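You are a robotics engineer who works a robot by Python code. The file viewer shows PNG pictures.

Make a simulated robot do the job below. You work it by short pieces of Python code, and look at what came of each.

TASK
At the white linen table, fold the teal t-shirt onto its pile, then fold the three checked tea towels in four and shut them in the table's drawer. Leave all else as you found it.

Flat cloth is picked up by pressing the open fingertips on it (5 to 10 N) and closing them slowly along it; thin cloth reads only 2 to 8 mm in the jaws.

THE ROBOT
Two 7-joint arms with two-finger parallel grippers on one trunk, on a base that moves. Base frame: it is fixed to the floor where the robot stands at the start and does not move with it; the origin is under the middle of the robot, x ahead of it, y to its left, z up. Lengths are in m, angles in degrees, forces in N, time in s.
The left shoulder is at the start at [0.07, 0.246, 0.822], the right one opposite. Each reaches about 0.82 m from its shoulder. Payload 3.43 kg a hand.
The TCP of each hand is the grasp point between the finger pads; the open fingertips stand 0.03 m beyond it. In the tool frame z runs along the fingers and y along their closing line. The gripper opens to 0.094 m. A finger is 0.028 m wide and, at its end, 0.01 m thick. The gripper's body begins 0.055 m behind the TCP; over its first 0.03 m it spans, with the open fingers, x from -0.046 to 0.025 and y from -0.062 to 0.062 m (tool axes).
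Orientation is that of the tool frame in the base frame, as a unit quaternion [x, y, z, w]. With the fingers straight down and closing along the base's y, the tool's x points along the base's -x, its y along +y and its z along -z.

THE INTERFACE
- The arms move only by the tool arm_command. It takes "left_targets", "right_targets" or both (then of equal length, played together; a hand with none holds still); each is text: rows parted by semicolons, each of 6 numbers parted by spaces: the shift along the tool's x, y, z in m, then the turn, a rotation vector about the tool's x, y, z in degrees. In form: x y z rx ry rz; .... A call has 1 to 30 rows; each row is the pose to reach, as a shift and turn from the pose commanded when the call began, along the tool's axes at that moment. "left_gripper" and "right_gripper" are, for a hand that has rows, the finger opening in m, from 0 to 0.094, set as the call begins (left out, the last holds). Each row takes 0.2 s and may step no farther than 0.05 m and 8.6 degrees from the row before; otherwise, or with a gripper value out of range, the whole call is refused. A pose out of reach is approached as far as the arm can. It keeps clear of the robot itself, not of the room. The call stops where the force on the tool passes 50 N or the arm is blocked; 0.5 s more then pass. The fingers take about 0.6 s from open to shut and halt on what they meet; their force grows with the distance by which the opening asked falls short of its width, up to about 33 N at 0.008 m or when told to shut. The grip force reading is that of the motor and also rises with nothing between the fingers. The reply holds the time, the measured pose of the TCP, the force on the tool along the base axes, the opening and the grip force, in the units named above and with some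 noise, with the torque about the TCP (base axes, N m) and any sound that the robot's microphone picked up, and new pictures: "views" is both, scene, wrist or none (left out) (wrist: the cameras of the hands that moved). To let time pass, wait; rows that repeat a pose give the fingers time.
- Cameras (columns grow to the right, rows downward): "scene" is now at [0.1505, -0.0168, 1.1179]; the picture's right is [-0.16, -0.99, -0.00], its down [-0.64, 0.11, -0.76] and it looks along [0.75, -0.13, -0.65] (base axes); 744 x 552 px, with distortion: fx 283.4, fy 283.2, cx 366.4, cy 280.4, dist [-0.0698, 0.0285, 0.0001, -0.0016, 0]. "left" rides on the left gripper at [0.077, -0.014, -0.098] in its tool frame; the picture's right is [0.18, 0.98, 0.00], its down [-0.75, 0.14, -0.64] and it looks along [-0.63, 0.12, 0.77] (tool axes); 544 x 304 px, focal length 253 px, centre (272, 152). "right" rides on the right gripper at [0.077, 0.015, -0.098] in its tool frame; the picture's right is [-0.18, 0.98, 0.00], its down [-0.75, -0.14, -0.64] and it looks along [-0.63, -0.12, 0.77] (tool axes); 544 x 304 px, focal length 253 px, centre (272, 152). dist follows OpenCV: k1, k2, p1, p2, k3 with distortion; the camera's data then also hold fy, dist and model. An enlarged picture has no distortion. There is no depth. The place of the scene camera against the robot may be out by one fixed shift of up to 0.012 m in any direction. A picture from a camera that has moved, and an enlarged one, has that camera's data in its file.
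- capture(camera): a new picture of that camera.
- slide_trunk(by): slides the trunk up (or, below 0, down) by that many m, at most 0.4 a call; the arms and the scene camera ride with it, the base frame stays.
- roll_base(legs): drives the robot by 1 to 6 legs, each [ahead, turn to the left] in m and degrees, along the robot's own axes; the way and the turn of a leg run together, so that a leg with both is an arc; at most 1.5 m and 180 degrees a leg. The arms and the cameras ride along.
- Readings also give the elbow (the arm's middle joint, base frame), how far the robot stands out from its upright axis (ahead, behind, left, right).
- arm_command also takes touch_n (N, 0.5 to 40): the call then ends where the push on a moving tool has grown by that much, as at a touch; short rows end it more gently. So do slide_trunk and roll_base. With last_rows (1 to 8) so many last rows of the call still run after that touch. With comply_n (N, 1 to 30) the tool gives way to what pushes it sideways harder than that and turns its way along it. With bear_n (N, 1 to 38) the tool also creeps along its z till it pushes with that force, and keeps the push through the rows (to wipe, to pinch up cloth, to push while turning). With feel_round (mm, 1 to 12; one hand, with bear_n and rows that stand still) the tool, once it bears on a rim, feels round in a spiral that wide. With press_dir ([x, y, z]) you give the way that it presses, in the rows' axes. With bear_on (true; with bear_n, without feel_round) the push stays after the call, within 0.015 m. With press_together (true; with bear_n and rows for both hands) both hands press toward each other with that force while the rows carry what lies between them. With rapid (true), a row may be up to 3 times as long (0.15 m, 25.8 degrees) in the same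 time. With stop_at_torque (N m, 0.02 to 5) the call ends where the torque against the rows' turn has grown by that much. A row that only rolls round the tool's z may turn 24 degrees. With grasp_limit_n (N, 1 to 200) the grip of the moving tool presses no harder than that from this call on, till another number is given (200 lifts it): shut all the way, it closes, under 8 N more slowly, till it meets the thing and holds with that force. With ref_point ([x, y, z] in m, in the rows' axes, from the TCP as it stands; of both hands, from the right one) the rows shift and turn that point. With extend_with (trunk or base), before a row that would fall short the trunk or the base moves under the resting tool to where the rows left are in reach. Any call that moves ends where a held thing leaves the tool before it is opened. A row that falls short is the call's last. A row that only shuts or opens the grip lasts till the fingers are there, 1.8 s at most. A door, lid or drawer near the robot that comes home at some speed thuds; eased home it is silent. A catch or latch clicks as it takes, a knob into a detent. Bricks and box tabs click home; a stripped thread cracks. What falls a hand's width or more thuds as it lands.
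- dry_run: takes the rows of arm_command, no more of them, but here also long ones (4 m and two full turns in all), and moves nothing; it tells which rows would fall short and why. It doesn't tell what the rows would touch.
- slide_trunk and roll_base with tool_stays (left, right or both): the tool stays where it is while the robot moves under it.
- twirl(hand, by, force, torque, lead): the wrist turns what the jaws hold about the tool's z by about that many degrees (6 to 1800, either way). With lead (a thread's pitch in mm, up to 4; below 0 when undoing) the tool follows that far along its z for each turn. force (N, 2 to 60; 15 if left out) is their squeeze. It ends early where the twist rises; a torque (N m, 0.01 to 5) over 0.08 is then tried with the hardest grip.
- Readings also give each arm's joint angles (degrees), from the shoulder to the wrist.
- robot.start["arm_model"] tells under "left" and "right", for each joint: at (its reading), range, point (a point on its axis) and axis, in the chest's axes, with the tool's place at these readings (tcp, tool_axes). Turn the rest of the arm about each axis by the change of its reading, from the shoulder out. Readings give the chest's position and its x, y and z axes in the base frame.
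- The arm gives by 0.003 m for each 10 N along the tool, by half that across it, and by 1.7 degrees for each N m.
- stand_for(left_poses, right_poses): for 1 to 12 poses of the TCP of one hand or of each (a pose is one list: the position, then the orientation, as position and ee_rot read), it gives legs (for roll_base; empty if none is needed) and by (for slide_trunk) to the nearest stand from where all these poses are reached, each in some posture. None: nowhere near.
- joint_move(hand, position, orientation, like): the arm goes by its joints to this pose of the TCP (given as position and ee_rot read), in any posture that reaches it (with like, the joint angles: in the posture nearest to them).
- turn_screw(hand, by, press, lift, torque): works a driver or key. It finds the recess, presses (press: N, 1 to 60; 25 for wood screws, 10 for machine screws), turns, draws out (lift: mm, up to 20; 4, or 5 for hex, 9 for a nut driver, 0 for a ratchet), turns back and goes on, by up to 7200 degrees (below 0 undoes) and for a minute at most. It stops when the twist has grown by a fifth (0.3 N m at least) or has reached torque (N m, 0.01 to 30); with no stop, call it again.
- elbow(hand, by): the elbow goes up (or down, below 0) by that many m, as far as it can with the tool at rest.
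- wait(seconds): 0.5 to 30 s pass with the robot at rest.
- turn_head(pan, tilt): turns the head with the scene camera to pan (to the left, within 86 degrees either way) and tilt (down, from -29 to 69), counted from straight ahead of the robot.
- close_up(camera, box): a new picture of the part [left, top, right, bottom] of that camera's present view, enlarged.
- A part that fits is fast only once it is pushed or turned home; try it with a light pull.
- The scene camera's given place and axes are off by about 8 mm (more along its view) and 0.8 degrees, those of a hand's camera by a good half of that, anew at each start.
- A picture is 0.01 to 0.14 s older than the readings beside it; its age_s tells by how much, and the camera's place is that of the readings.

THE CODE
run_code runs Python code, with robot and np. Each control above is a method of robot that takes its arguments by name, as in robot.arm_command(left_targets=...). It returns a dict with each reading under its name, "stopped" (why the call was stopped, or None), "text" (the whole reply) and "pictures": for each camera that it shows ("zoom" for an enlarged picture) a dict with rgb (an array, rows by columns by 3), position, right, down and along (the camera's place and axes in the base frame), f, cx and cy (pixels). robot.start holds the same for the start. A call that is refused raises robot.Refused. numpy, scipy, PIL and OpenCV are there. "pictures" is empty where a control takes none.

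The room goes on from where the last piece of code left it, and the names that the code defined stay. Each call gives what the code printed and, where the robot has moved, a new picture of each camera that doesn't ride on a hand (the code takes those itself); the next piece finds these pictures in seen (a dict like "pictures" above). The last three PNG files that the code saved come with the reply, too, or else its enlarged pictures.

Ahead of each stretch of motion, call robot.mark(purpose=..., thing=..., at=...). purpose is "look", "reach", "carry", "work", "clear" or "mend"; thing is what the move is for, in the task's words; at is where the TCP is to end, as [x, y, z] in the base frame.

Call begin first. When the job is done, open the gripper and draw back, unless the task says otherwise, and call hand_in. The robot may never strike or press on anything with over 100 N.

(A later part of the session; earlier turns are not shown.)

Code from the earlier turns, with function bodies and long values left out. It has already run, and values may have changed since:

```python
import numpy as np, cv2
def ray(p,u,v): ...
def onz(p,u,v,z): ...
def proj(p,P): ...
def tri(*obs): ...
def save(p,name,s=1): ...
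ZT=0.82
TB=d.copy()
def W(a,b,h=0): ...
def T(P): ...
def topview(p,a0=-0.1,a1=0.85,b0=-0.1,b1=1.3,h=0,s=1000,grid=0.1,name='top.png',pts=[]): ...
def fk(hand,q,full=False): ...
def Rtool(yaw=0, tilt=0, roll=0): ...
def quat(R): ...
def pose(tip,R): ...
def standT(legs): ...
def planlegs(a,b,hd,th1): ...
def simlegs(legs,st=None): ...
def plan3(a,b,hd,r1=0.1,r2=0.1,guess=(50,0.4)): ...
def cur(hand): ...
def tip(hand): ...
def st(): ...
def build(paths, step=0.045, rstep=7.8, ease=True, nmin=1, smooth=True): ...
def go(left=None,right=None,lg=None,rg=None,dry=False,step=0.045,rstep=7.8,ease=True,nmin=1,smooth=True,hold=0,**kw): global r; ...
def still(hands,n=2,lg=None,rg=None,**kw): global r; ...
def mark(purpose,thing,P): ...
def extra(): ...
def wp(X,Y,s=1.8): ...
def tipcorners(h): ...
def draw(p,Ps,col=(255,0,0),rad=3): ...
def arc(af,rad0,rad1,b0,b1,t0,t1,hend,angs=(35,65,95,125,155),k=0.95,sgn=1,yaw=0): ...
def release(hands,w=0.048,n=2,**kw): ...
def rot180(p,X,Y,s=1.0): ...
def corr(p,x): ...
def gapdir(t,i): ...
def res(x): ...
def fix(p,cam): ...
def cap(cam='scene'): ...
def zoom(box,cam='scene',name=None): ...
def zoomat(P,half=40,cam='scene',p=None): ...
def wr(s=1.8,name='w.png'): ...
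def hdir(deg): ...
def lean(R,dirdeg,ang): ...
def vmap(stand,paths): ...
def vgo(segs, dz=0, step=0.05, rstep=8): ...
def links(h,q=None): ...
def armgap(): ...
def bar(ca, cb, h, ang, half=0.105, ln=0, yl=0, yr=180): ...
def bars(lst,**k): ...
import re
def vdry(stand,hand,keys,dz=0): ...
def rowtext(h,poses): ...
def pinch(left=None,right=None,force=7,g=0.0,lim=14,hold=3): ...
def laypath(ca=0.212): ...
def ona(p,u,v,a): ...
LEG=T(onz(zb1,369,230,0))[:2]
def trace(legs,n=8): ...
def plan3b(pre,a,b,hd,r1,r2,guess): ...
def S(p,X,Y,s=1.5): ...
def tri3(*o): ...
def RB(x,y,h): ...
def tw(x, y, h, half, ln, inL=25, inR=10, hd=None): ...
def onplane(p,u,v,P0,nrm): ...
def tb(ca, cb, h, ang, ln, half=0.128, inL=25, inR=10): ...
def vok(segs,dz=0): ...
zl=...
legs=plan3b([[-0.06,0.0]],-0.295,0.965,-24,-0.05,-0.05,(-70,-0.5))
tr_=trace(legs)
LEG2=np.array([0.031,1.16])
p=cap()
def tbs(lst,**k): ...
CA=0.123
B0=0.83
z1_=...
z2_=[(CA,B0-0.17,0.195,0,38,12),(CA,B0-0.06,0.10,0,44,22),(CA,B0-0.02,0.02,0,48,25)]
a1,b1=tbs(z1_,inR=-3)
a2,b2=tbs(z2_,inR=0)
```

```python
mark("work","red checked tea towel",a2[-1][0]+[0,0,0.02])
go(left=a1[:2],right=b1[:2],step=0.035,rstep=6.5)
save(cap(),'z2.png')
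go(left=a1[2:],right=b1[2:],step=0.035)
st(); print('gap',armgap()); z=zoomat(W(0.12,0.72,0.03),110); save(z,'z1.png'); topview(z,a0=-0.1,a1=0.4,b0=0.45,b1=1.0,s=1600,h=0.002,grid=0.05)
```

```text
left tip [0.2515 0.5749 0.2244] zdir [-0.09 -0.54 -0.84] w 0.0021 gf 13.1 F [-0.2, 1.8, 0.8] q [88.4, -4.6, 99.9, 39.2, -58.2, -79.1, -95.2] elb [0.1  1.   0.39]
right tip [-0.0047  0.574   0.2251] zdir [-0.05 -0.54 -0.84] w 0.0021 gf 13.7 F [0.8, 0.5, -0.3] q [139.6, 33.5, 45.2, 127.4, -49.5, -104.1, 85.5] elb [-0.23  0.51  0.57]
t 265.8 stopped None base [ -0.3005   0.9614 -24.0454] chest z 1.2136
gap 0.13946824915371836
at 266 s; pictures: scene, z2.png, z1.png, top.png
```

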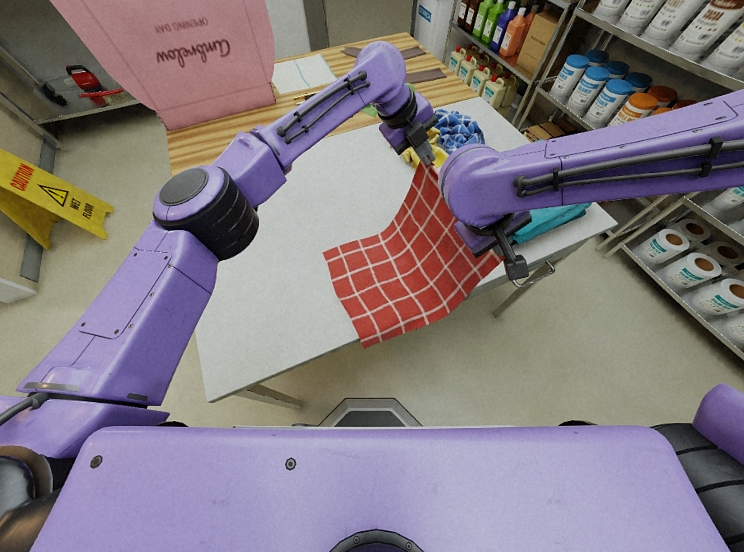

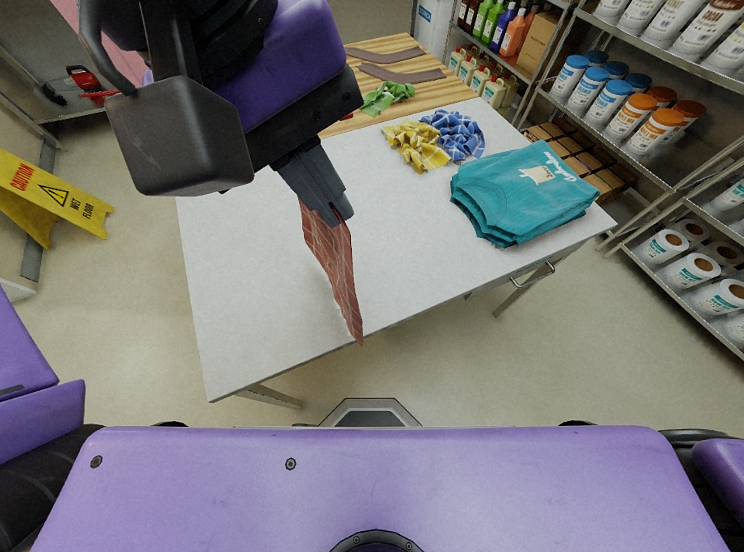

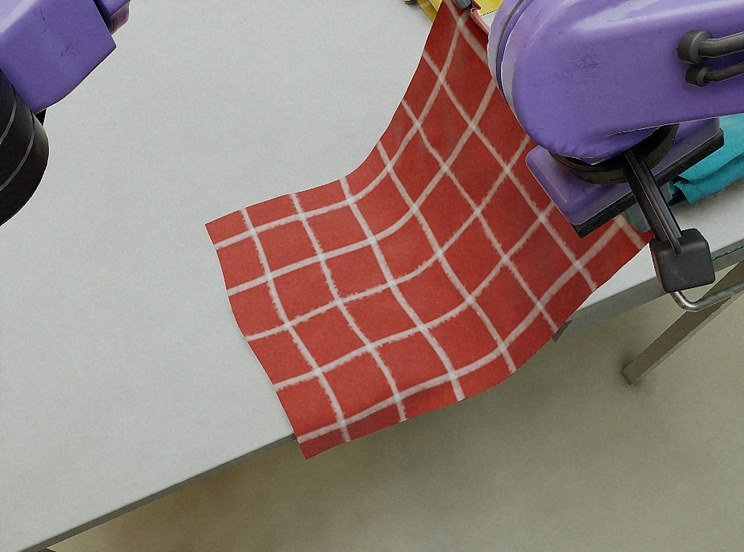

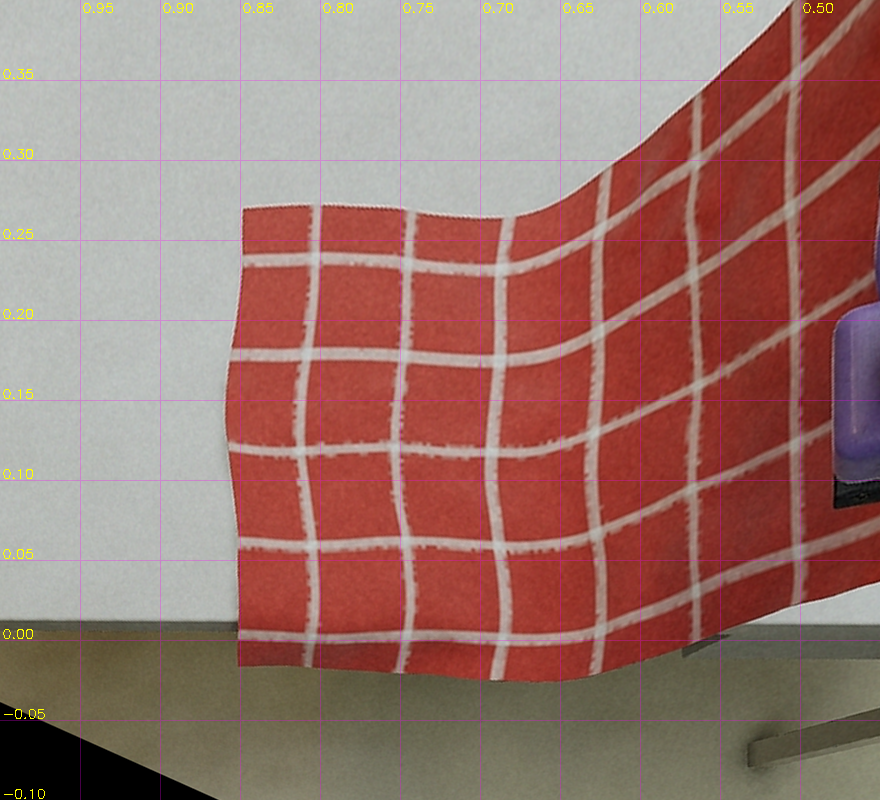

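```python
CA=0.12
z2_=[(CA,0.60,0.20,0,36,8),(CA,0.68,0.175,0,40,14),(CA,0.775,0.10,0,45,22),(CA,0.829,0.022,0,48,25)]
a2,b2=tbs(z2_,inR=0,half=0.13); a2[-1]=(a2[-1][0]+0.005*TB,a2[-1][1])
d=go(left=a2,right=b2,dry=True)
if 'every row' in d['text']:
    go(left=a2,right=b2,step=0.035)
    st(); print('gap',armgap()); wr(1.6); z=zoomat(W(0.12,0.75,0.0),90); save(z,'z1.png'); topview(z,a0=-0.1,a1=0.35,b0=0.55,b1=0.95,s=2000,h=0.002,grid=0.05)
```

```text
9 rows: every row is in reach
left tip [0.2507 0.8338 0.0215] zdir [-0.41 -0.68 -0.61] w 0.0021 gf 13.7 F [0.3, 2.2, 1.5] q [51.1, 37.8, 113.7, 68.1, -40.6, -78.5, -136.4] elb [0.11 1.22 0.25]
right tip [-0.0092  0.8288  0.0215] zdir [ 0.   -0.75 -0.67] w 0.0021 gf 13.6 F [0.3, 0.6, -0.3] q [86.5, -21.4, 54.5, 90.5, -46.6, -131.5, 138.5] elb [-0.05  0.72  0.36]
t 269.3 stopped None base [ -0.3005   0.9614 -24.0454] chest z 1.2137
gap 0.13846714601802795
at 269 s; pictures: scene, w.png, z1.png, top.png
```

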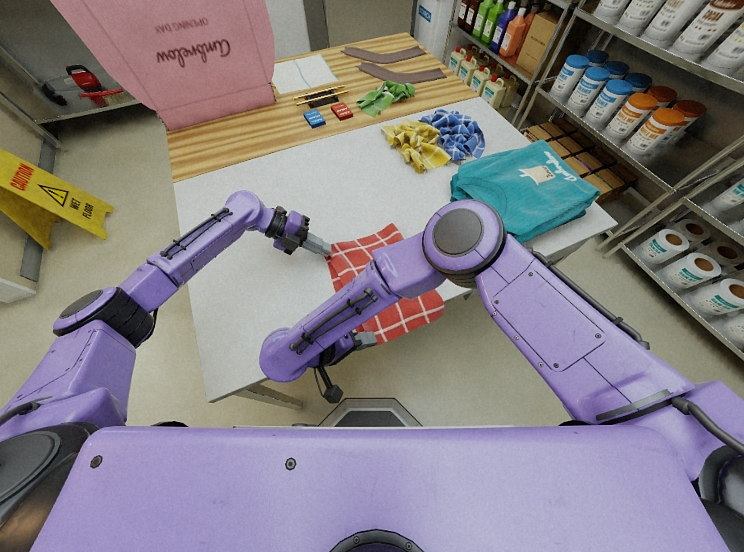

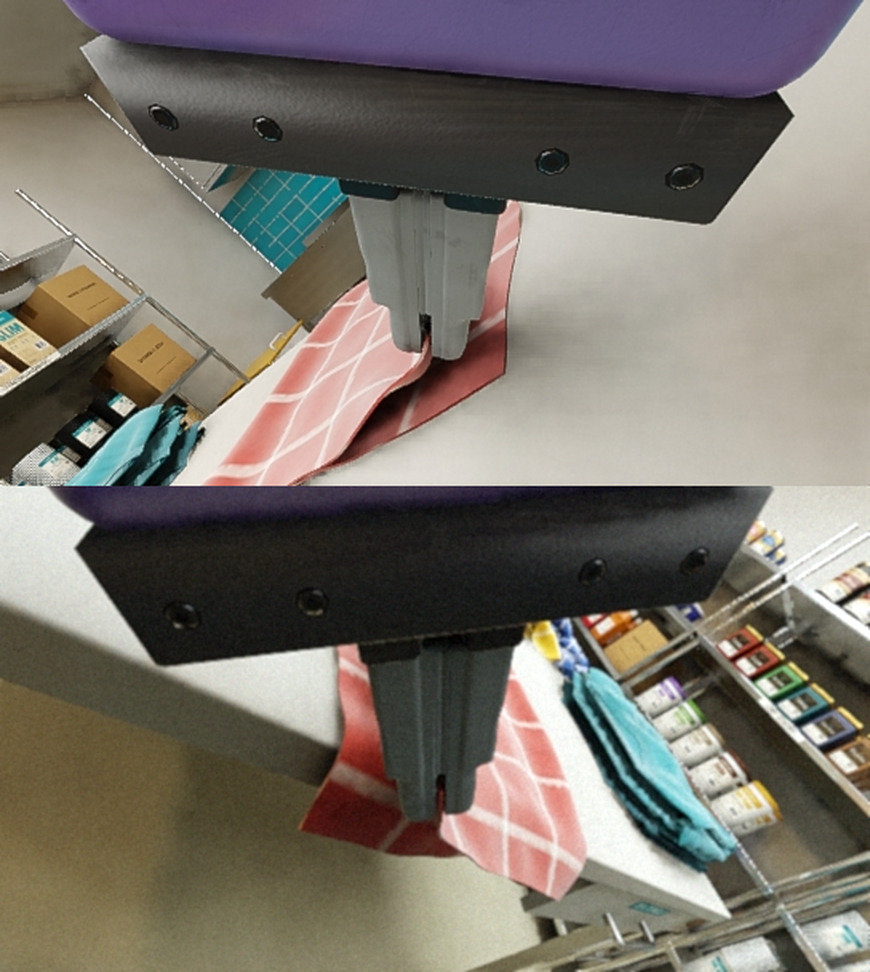

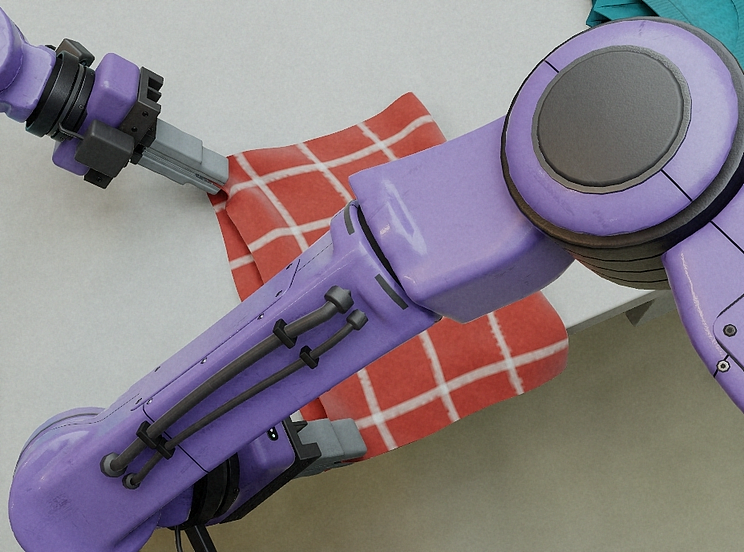

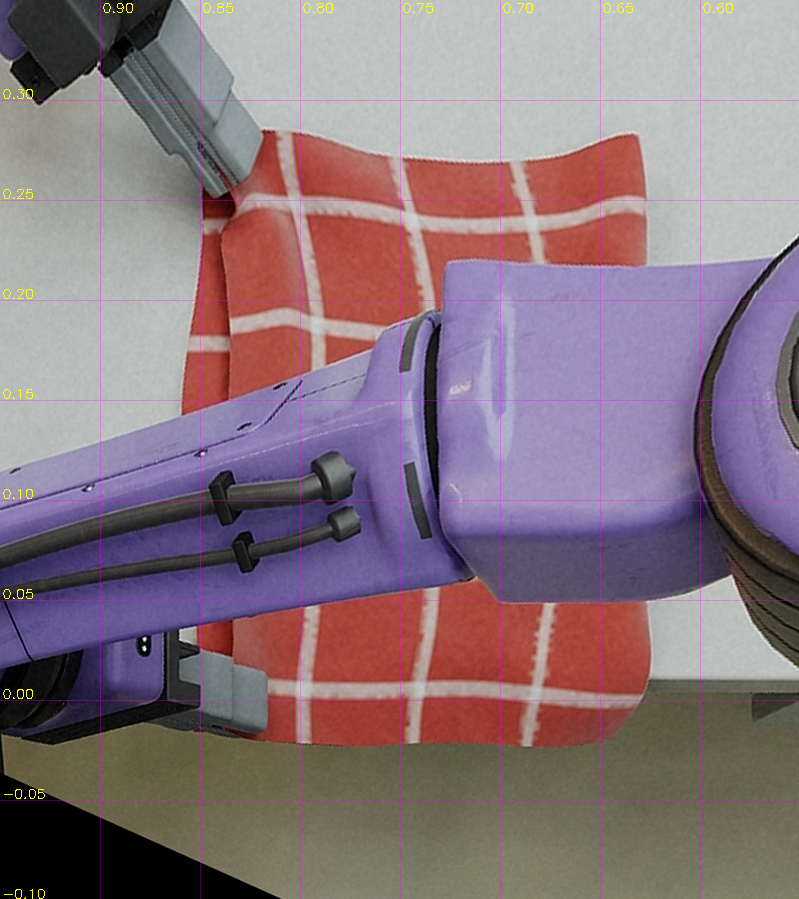

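```python
import inspect
st()
p=cap('scene'); save(p,'s.png',1.5)
```

```text
left tip [0.2507 0.8338 0.0215] zdir [-0.41 -0.68 -0.61] w 0.0021 gf 13.7 F [0.3, 2.2, 1.5] q [51.1, 37.8, 113.7, 68.1, -40.6, -78.5, -136.4] elb [0.11 1.22 0.25]
right tip [-0.0092  0.8288  0.0215] zdir [ 0.   -0.75 -0.67] w 0.0021 gf 13.6 F [0.3, 0.6, -0.3] q [86.5, -21.4, 54.5, 90.5, -46.6, -131.5, 138.5] elb [-0.05  0.72  0.36]
t 269.3 stopped None base [ -0.3005   0.9614 -24.0454] chest z 1.2137
at 269 s; pictures: s.png
```

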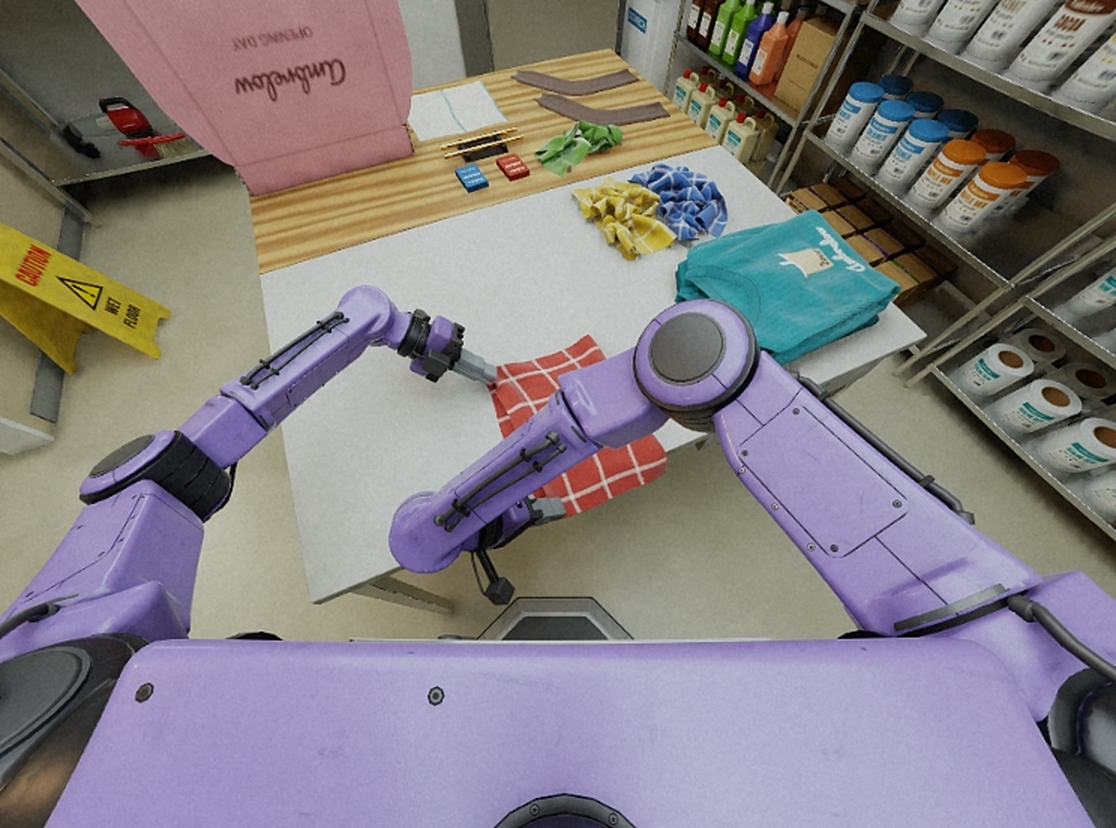

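```python
wr()
z=zoomat(W(0.2,0.8,0),45)
topview(z,0.05,0.35,0.55,0.95,h=0.004,s=2000,grid=0.05)
```

```text
at 269 s; pictures: w.png, top.png
```

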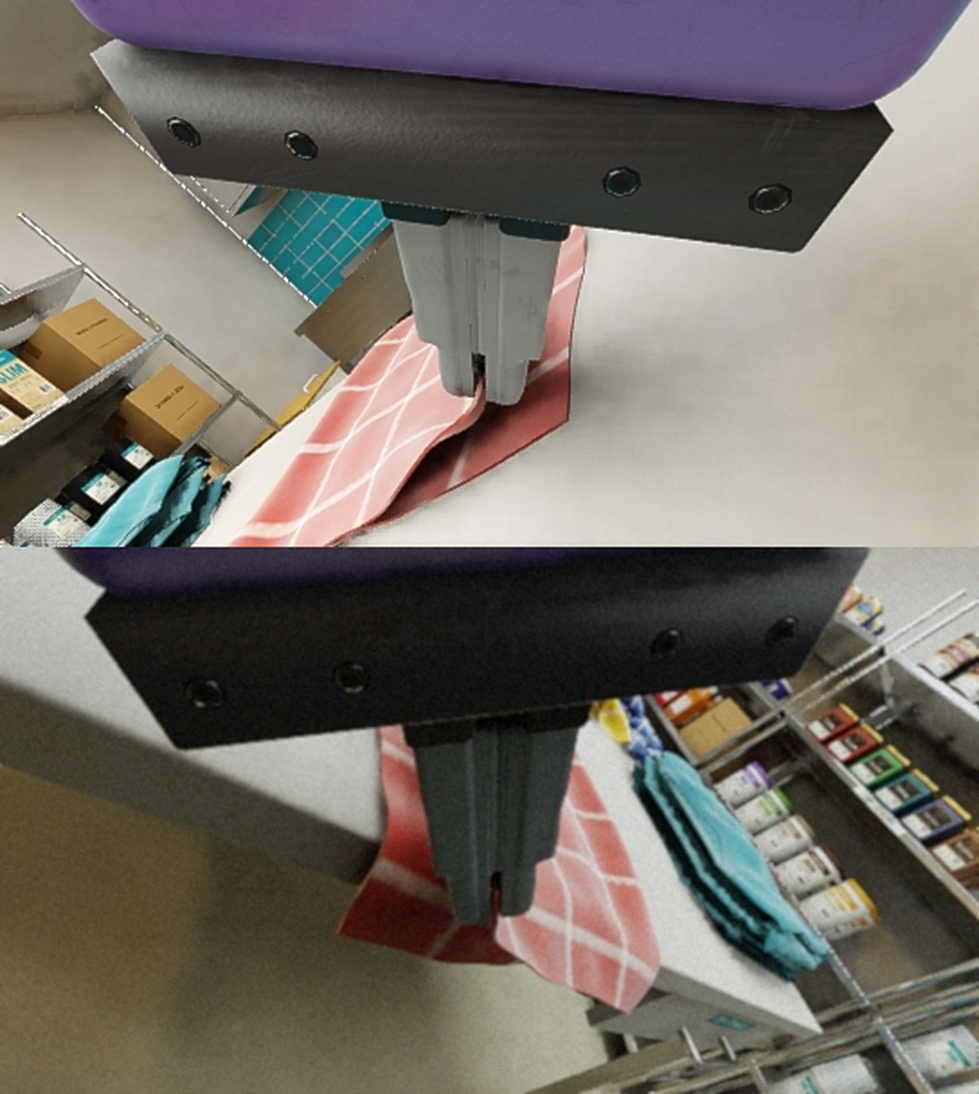

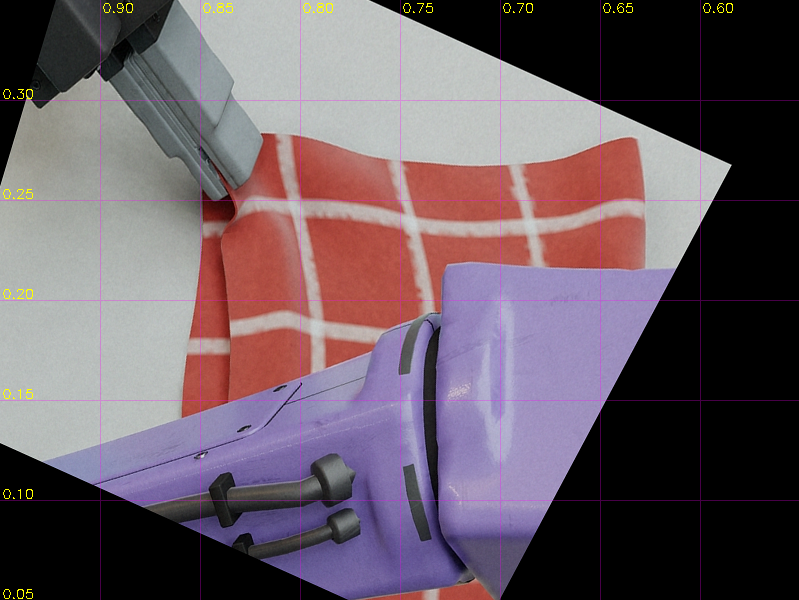

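```python
Hc=W(-0.02,0.29,0.725-0.82)
zh1=zoomat(Hc,40,'right')
save(zh1['rgb'][::-1,::-1],'z.png',1)
print(zh1['rgb'].shape, T(zh1['position']))
```

```text
(304, 544, 3) [-0.0889  0.9346  0.0962]
at 269 s; pictures: z.png
```

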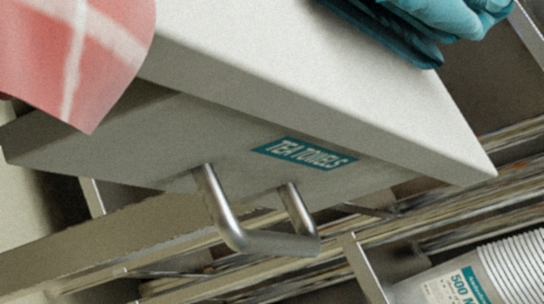

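```python
RL=cur('left')[1]; RR=cur('right')[1]
Lk=[(W(0.2525,0.840,0.015),RL)]; Rk=[(W(-0.010,0.835,0.013),RR)]
mark('work','red checked tea towel',Lk[-1][0])
go(left=Lk,right=Rk)
Lk2=[(W(0.266,0.875,0.028),RL),(W(0.27,0.90,0.075),RL)]
Rk2=[(W(-0.012,0.872,0.026),RR),(W(-0.02,0.89,0.075),RR)]
go(left=Lk2,right=Rk2,dry=True)
mark('clear','red checked tea towel',Lk2[-1][0])
release(['left','right'],0.018,2)
go(left=Lk2,right=Rk2,step=0.025)
st(); wr()
p=cap('scene'); save(p,'s.png',1.5)
```

```text
4 rows: right hand would fall short: row 2, 3, 4 (row 2: the arm would meet the robot's body; short by 0.01 m and 0.0 degrees; no clear posture reaches the last pose from here; it does with the base -0.1 m ahead and 0.0 to the left; it does with the tool turned by [12.0, 4.0, -8.0] degrees about the base axes; with extend_with the robot looks for a place from which the rows are in reach)
left short by 0.0361
right short by 0.0544
left tip [0.2688 0.8898 0.0403] zdir [-0.41 -0.67 -0.61] w 0.0181 gf 0.1 F [0.8, 1.9, 1.4] q [51.5, 45.5, 114.6, 70.9, -35.3, -83.6, -136.8] elb [0.11 1.26 0.26]
right tip [-0.0122  0.8706  0.0249] zdir [-0.   -0.75 -0.66] w 0.0181 gf 0.1 F [0.2, 0.3, -0.5] q [74.6, -22.8, 61.5, 83.6, -38.7, -154.6, 154.8] elb [-0.06  0.74  0.31]
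t 274.6 stopped None base [ -0.3005   0.9614 -24.0454] chest z 1.2138
at 275 s; pictures: scene, w.png, s.png
```

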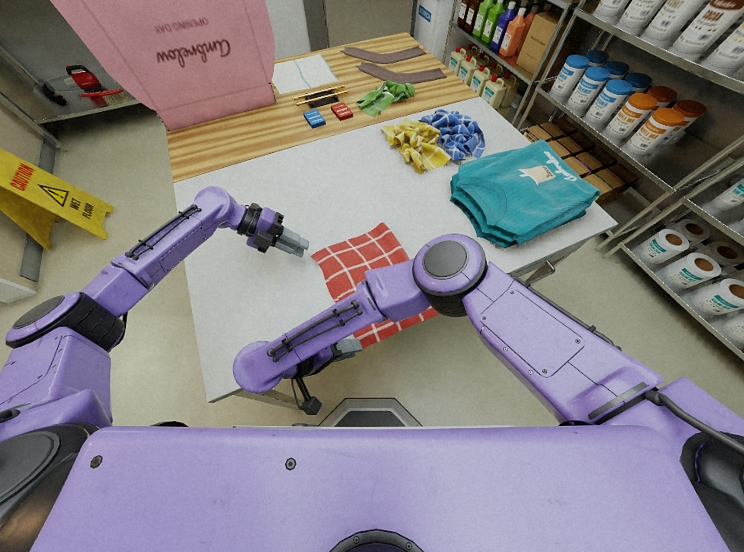

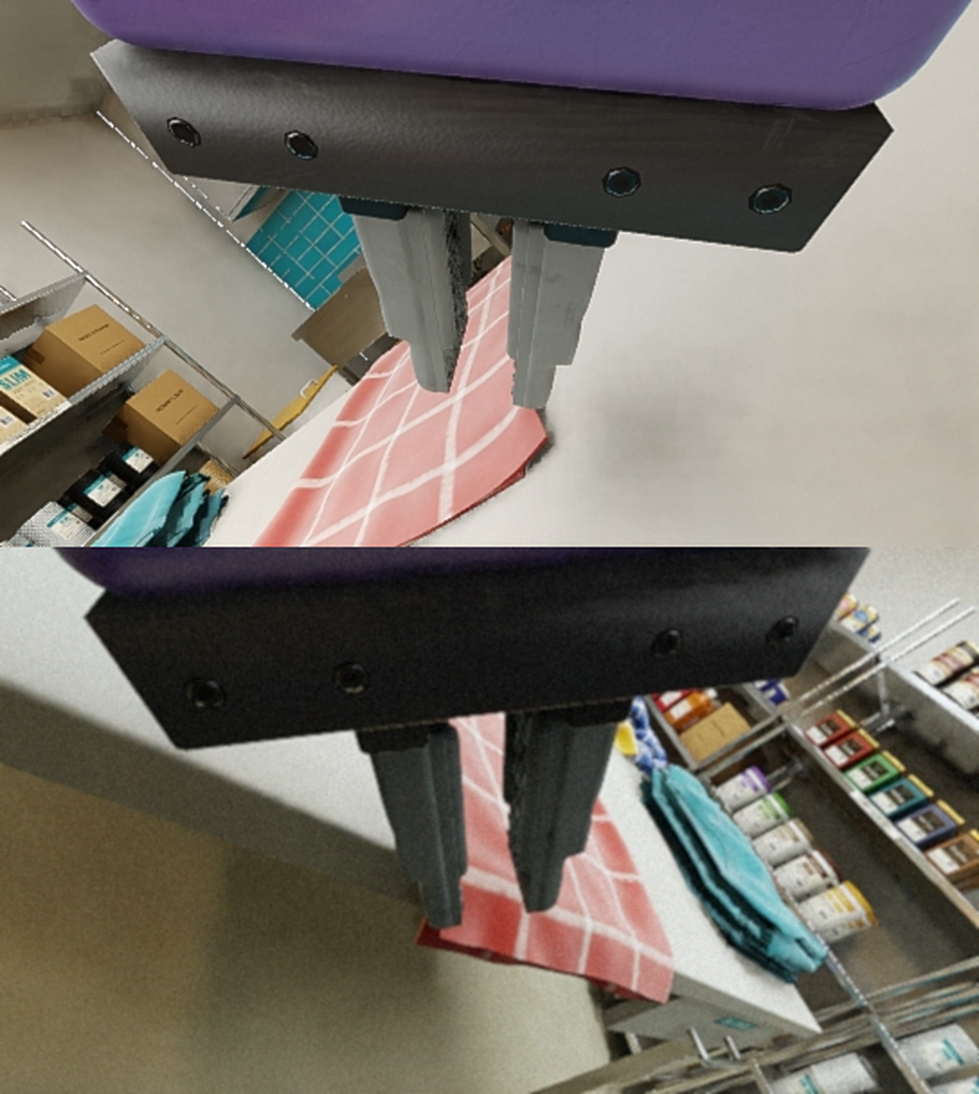

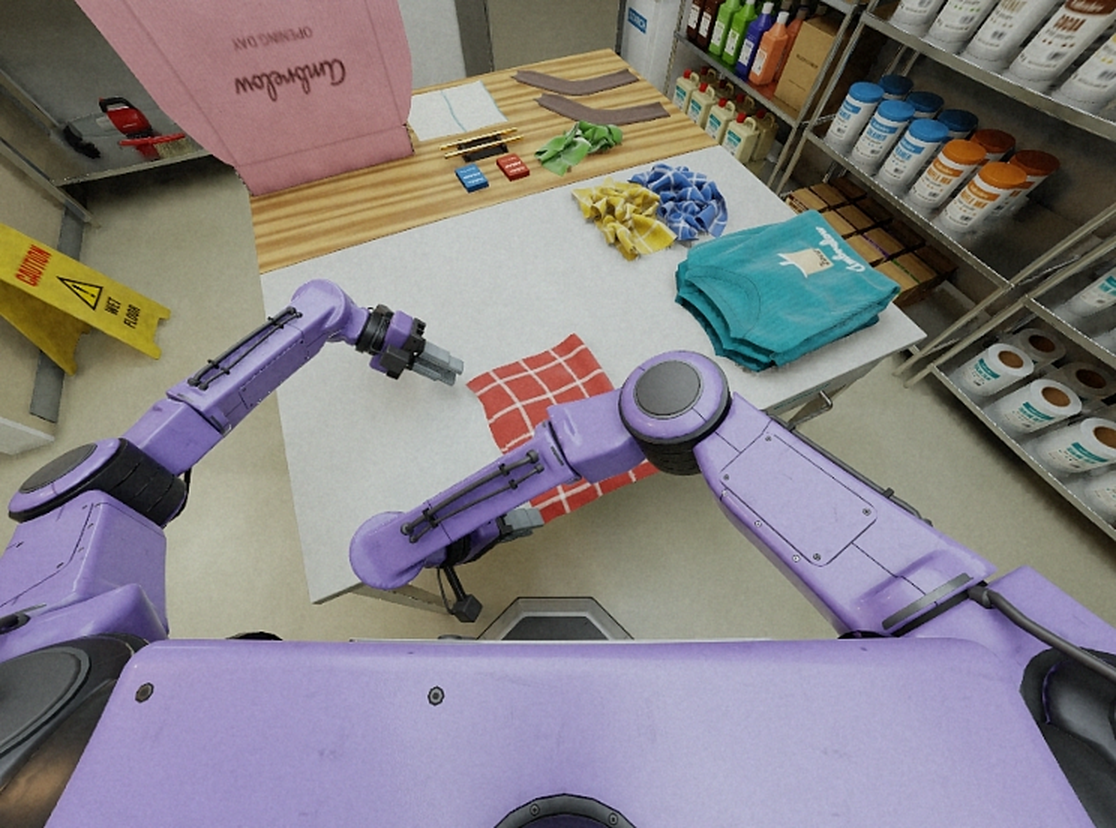

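```python
zh2=zoomat(Hc,35,'scene'); save(zh2,'z2.png',1.5)
zh1=zoomat(Hc,26,'right'); save(zh1['rgb'][::-1,::-1],'z.png',2)
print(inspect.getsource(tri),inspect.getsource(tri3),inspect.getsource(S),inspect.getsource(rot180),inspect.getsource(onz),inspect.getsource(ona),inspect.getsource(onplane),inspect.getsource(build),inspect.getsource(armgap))
```

```text
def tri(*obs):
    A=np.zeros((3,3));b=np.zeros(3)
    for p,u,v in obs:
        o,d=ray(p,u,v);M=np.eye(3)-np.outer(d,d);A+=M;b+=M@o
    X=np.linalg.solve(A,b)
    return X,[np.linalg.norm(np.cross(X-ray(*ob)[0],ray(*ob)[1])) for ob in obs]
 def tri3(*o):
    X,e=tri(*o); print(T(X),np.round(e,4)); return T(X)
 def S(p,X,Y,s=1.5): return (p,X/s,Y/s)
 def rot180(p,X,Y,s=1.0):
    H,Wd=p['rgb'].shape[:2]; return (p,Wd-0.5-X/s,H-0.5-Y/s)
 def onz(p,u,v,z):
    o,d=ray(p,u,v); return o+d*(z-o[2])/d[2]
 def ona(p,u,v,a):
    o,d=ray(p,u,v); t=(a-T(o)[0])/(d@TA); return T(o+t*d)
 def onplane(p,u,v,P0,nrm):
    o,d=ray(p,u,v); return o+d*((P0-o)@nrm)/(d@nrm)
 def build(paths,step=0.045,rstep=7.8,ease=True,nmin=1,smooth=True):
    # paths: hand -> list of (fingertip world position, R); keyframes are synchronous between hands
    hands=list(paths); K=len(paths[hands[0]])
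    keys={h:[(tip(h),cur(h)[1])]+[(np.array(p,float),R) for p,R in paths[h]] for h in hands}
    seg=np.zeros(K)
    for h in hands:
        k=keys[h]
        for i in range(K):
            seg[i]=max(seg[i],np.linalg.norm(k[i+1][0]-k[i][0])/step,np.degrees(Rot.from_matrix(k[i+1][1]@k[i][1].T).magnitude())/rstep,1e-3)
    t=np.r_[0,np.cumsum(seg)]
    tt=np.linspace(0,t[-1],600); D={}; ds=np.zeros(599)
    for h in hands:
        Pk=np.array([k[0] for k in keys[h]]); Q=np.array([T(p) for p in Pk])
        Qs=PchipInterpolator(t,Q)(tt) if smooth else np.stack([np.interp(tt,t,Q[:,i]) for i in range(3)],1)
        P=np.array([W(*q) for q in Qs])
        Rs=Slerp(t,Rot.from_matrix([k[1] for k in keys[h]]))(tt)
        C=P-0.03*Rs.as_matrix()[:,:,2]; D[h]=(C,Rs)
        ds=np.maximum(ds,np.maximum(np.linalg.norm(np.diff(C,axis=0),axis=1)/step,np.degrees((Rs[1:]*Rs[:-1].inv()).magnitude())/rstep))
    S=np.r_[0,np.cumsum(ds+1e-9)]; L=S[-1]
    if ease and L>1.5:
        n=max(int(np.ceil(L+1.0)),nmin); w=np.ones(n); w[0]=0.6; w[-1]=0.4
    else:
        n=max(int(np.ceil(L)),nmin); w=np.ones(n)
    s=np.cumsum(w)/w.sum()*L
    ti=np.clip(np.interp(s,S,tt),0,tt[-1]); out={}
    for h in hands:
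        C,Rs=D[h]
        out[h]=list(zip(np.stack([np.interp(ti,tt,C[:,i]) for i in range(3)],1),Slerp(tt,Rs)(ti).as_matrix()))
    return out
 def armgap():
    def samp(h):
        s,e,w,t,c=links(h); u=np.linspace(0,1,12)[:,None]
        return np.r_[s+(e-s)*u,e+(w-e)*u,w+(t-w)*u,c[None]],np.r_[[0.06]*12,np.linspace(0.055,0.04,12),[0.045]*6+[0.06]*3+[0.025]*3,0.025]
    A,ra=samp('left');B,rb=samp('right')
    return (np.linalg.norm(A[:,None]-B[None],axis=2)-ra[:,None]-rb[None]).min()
at 275 s; pictures: z2.png, z.png
```

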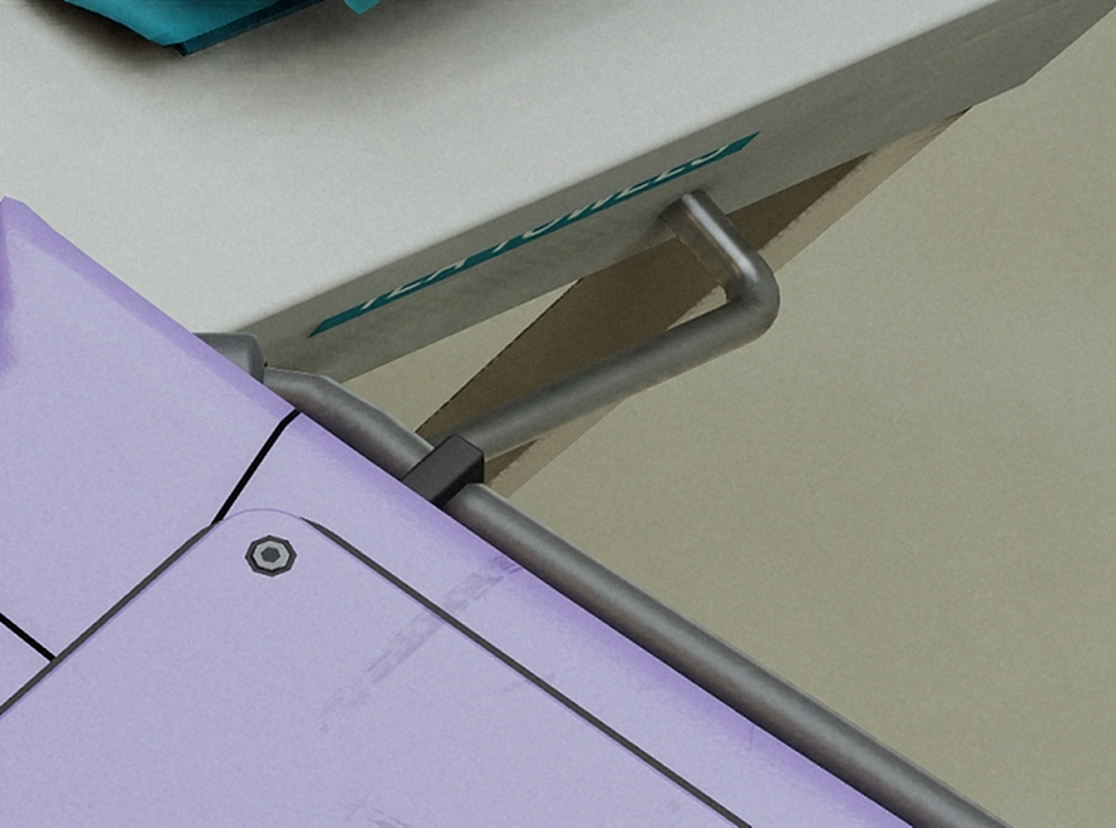

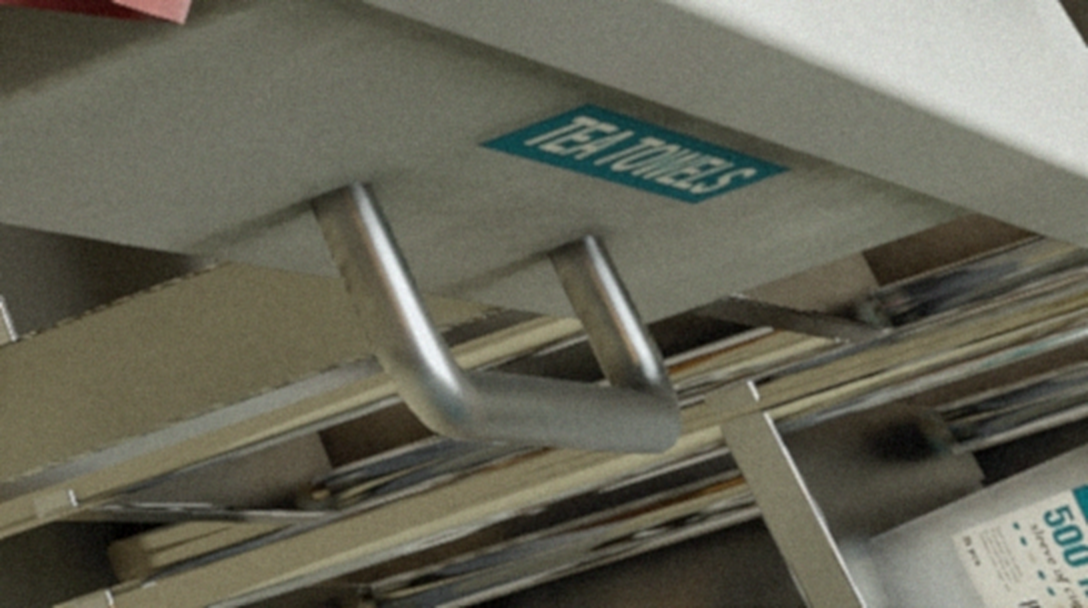

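```python
print('far post base'); q1=tri3(S(zh2,683,205),rot180(zh1,577,252,2))
print('far corner'); q2=tri3(S(zh2,756,303),rot180(zh1,655,422,2))
print('label br'); q3=tri3(S(zh2,750,143),rot180(zh1,696,204,2))
print('label bl'); q4=tri3(S(zh2,308,338),rot180(zh1,481,145,2))
print('near corner',ona(*rot180(zh1,450,405,2),q2[0]))
print('near post',ona(*rot180(zh1,341,200,2),q1[0]))
print('front lower right', ona(*S(zh2,1026,82),q1[0]))
```

```text
far post base
[ 0.0162  0.2188 -0.0903] [0. 0.]
far corner
[-0.0169  0.2221 -0.0904] [0.001 0.001]
label br
[ 0.0177  0.2147 -0.0636] [0.0002 0.0002]
label bl
[ 0.0172  0.3589 -0.0624] [0. 0.]
near corner [-0.0169  0.3367 -0.0947]
near post [ 0.0162  0.3623 -0.0898]
front lower right [ 0.0162  0.0709 -0.122 ]
at 275 s; pictures: none, as the robot has not moved
```

```python
RH=lambda ln,yaw=90: lean(Rtool(yaw),yaw-90,ln)
BAR=np.array([-0.019,0.292,-0.0905])
def htip(ln,back=0,pull=0,deep=0.017):
    s,c=np.sin(np.radians(ln)),np.cos(np.radians(ln))
    return W(BAR[0]+(deep-back)*s-pull,BAR[1],BAR[2]-(deep-back)*c)
Rk=[(W(-0.03,0.84,0.09),lean(Rtool(10),-90,30)),(W(-0.05,0.65,0.12),lean(Rtool(50),-30,15)),(W(-0.075,0.40,0.0),RH(48)),(htip(58,0.05),RH(58))]
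d=go(right=Rk,dry=True)
d=go(right=Rk+[(htip(58),RH(58)),(htip(58,0,0.35),RH(58))],dry=True)
here=simlegs([])
def f2(cb,half=0.095,dl=0):
    ks=[(-0.05,cb,0.03,90,55),(0.003,cb,-0.005,90,55),(0.0,cb,0.15,90,35),(-0.03,cb,0.30,90,10),(0.08,cb,0.2,90,10),(0.16,cb,0.14,90,15),(0.08,cb,0.10,90,35),(0.0,cb,0.01,90,55)]
    return tbs(ks,half=half,inL=dl,inR=0)
L2,R2=f2(0.738)
Lpre=[(W(0.2,0.92,0.15),lean(Rtool(-150),-100,30)),(W(0.05,0.92,0.15),lean(Rtool(-110),-30,25))]
Rpre=[Rk[0],Rk[1]]
for s in [here,(-0.38,0.99,-24),(-0.43,0.74,0),(-0.40,0.85,-20),(-0.42,0.9,-30),(-0.35,0.9,-45)]:
    for dz in (0,-0.1):
        print(np.round(s,2),dz,vok([(s,Lpre+L2,Rpre+R2)],dz))
```

```text
20 rows: right hand would fall short: row 9, 10, 11, 12, 13, 14, 15, 16, 17, 18, 19, 20 (row 9: joint 4 at its end (1 is at the shoulder); short by 0.029 m and 6.0 degrees; another posture of the arm reaches the last pose; with extend_with the robot looks for a place from which the rows are in reach)
29 rows: right hand would fall short: row 9, 10, 11, 12, 13, 14, 15, 16, 17, 18, 19, 20, 21, 22, 23, 24 (row 9: joint 4 at its end (1 is at the shoulder); short by 0.034 m and 7.0 degrees; another posture of the arm reaches the last pose; with extend_with the robot looks for a place from which the rows are in reach)
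[ -0.3    0.96 -24.05] 0 l 2, 3, 4, 5, 6, 7, 8, 9 joint 4 at its end (1  0.06 | r 2, 3, 4, 5, 6, 10 joint 4 at its end (1  0.03
[ -0.3    0.96 -24.05] -0.1 l 2, 3, 4, 5, 10 joint 4 at its end (1  0.056 | r 2, 3, 4, 5, 6, 10 joint 4 at its end (1  0.05
[ -0.38   0.99 -24.  ] 0 r 3, 4 joint 3, 5 at its end  0.011
[ -0.38   0.99 -24.  ] -0.1 r 3 joint 4 at its end (1  0.052
[-0.43  0.74  0.  ] 0 OK
[-0.43  0.74  0.  ] -0.1 l 3, 4 joint 4 at its end (1  0.118 | r 3 joint 4 at its end (1  0.042
[ -0.4    0.85 -20.  ] 0 l 2, 3, 4, 5, 6 joint 4 at its end (1  0.013
[ -0.4    0.85 -20.  ] -0.1 l 2, 3, 4, 5, 6 joint 4 at its end (1  0.01 | r 3 joint 4 at its end (1  0.045
[ -0.42   0.9  -30.  ] 0 l 2, 3, 4, 5, 6 joint 4 at its end (1  0.018 | r 1, 3, 4, 5, 6, 7, 8, 9, 10 the arm would meet the 0.044
[ -0.42   0.9  -30.  ] -0.1 l 2, 3, 4, 5 joint 4 at its end (1  0.015
[ -0.35   0.9  -45.  ] 0 l 2, 3, 4, 5, 6, 7, 8, 9, 10 joint 4 at its end (1  0.106 | r 1, 2 the arm would meet the 0.149
[ -0.35   0.9  -45.  ] -0.1 l 2, 3, 4, 5, 6, 7, 8, 9, 10 joint 4 at its end (1  0.105 | r 1, 2 the arm would meet the 0.194
at 275 s; pictures: scene
```

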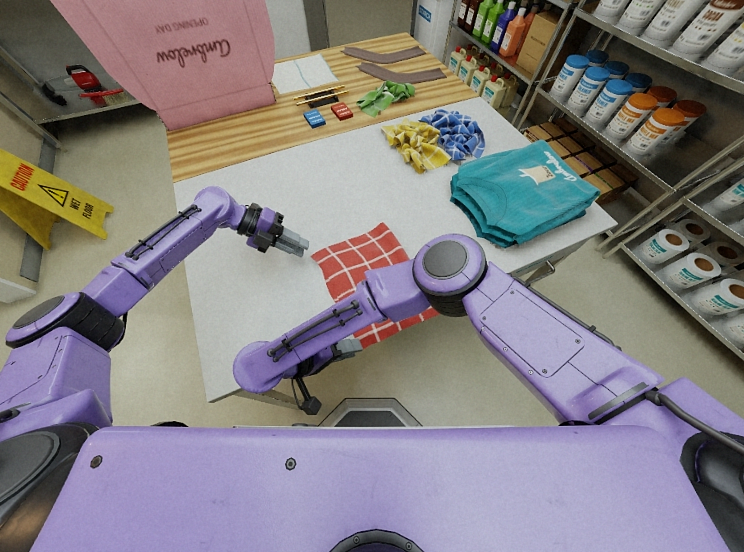

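```python
m=robot.start['arm_model']['right']
print(m)
s,e,w,t,c=links('right'); print(np.linalg.norm(e-s),np.linalg.norm(w-e),np.linalg.norm(t-w),T(s))
```

```text
{'at': [151.68, 52.92, 64.86, 113.44, -3.5, -125.77, 100.64], 'range': [[-66.0, 170.0], [-23.0, 147.0], [-147.0, 147.0], [2.0, 144.0], [-164.0, 164.0], [-164.0, 164.0], [-172.0, 172.0]], 'point': [[0.0699, -0.177, 0.0001], [0.0699, -0.2462, 0.0001], [0.0947, -0.3155, 0.0462], [0.174, -0.461, 0.1667], [0.2484, -0.3887, 0.2063], [0.372, -0.2026, 0.2489], [0.372, -0.2027, 0.1939]], 'axis': [[0.0, -1.0, 0.0001], [0.8804, 0.0, -0.4743], [0.286, -0.7977, 0.5309], [-0.6363, 0.2562, 0.7277], [0.5437, 0.8181, 0.1873], [0.8508, 0.1605, -0.5004], [0.0, -0.001, -1.0]], 'slides': [False, False, False, False, False, False, False], 'tcp': [0.372, -0.2028, 0.0589], 'tool_axes': [[-1.0, -0.0013, 0.0], [-0.0013, 1.0, -0.001], [0.0, -0.001, -1.0]]}
0.29107759502621394 0.33575881444087446 0.18999465920445038 [-0.3248  0.7053  0.3933]
at 275 s; pictures: none, as the robot has not moved
```

```python
Lpre=[(W(0.22,0.92,0.08),lean(Rtool(-160),-100,25)),(W(0.08,0.9,0.07),lean(Rtool(-120),-20,20))]
Rpre=[(W(-0.01,0.82,0.06),lean(Rtool(10),-90,28)),(W(0.0,0.66,0.06),lean(Rtool(50),-30,12))]
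L2,R2=f2(0.738)
for s in [here,(-0.35,0.98,-24),(-0.40,1.0,-24),(-0.40,0.995,-12),(-0.45,1.02,-15),(-0.42,0.99,-5)]:
    for dz in (0,0.04):
        print(np.round(s,2),dz,vok([(s,Lpre+L2,Rpre+R2)],dz))
Rk=Rpre+[(W(-0.07,0.42,-0.01),RH(45)),(htip(55,0.05),RH(55)),(htip(55),RH(55)),(htip(55,0,0.15),RH(55)),(htip(55,0,0.35),RH(55))]
for s in [here,(-0.35,0.98,-24)]:
    for dz in (0,-0.05,-0.1):
        print('drawer',np.round(s,2),dz,vok([(s,None,Rk)],dz))
```

```text
[ -0.3    0.96 -24.05] 0 l 3, 4, 5 the arm would meet the 0.08 | r 3, 4, 5, 6, 7, 10 joint 4, 5 at its end  0.026
[ -0.3    0.96 -24.05] 0.04 r 3, 5, 6, 7, 8, 9, 10 joint 5 at its end (1  0.032
[ -0.35   0.98 -24.  ] 0 r 3, 4, 10 joint 3, 5 at its end  0.015
[ -0.35   0.98 -24.  ] 0.04 r 3, 4, 10 joint 3, 5 at its end  0.021
[ -0.4   1.  -24. ] 0 r 3 joint 3, 5 at its end  0.003
[ -0.4   1.  -24. ] 0.04 r 3 joint 3, 5 at its end  0.008
[ -0.4   1.  -12. ] 0 r 3, 4, 5, 10 joint 3, 5 at its end  0.02
[ -0.4   1.  -12. ] 0.04 r 3, 4, 5, 10 joint 5 at its end (1  0.026
[ -0.45   1.02 -15.  ] 0 r 3, 4 joint 3, 5 at its end  0.008
[ -0.45   1.02 -15.  ] 0.04 r 3, 4, 10 joint 3, 5 at its end  0.012
[-0.42  0.99 -5.  ] 0 r 3, 10 joint 5 at its end (1  0.024
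[-0.42  0.99 -5.  ] 0.04 r 3, 4, 5, 10 joint 5 at its end (1  0.028
drawer [ -0.3    0.96 -24.05] 0 OK
drawer [ -0.3    0.96 -24.05] -0.05 r 4, 5, 6 joint 3, 5 at its end  0.049
drawer [ -0.3    0.96 -24.05] -0.1 OK
drawer [ -0.35   0.98 -24.  ] 0 r 6, 7 joint 3, 7 at its end  0.151
drawer [ -0.35   0.98 -24.  ] -0.05 r 6, 7 joint 3, 7 at its end  0.101
drawer [ -0.35   0.98 -24.  ] -0.1 r 6, 7 joint 3, 7 at its end  0.09
at 275 s; pictures: scene
```

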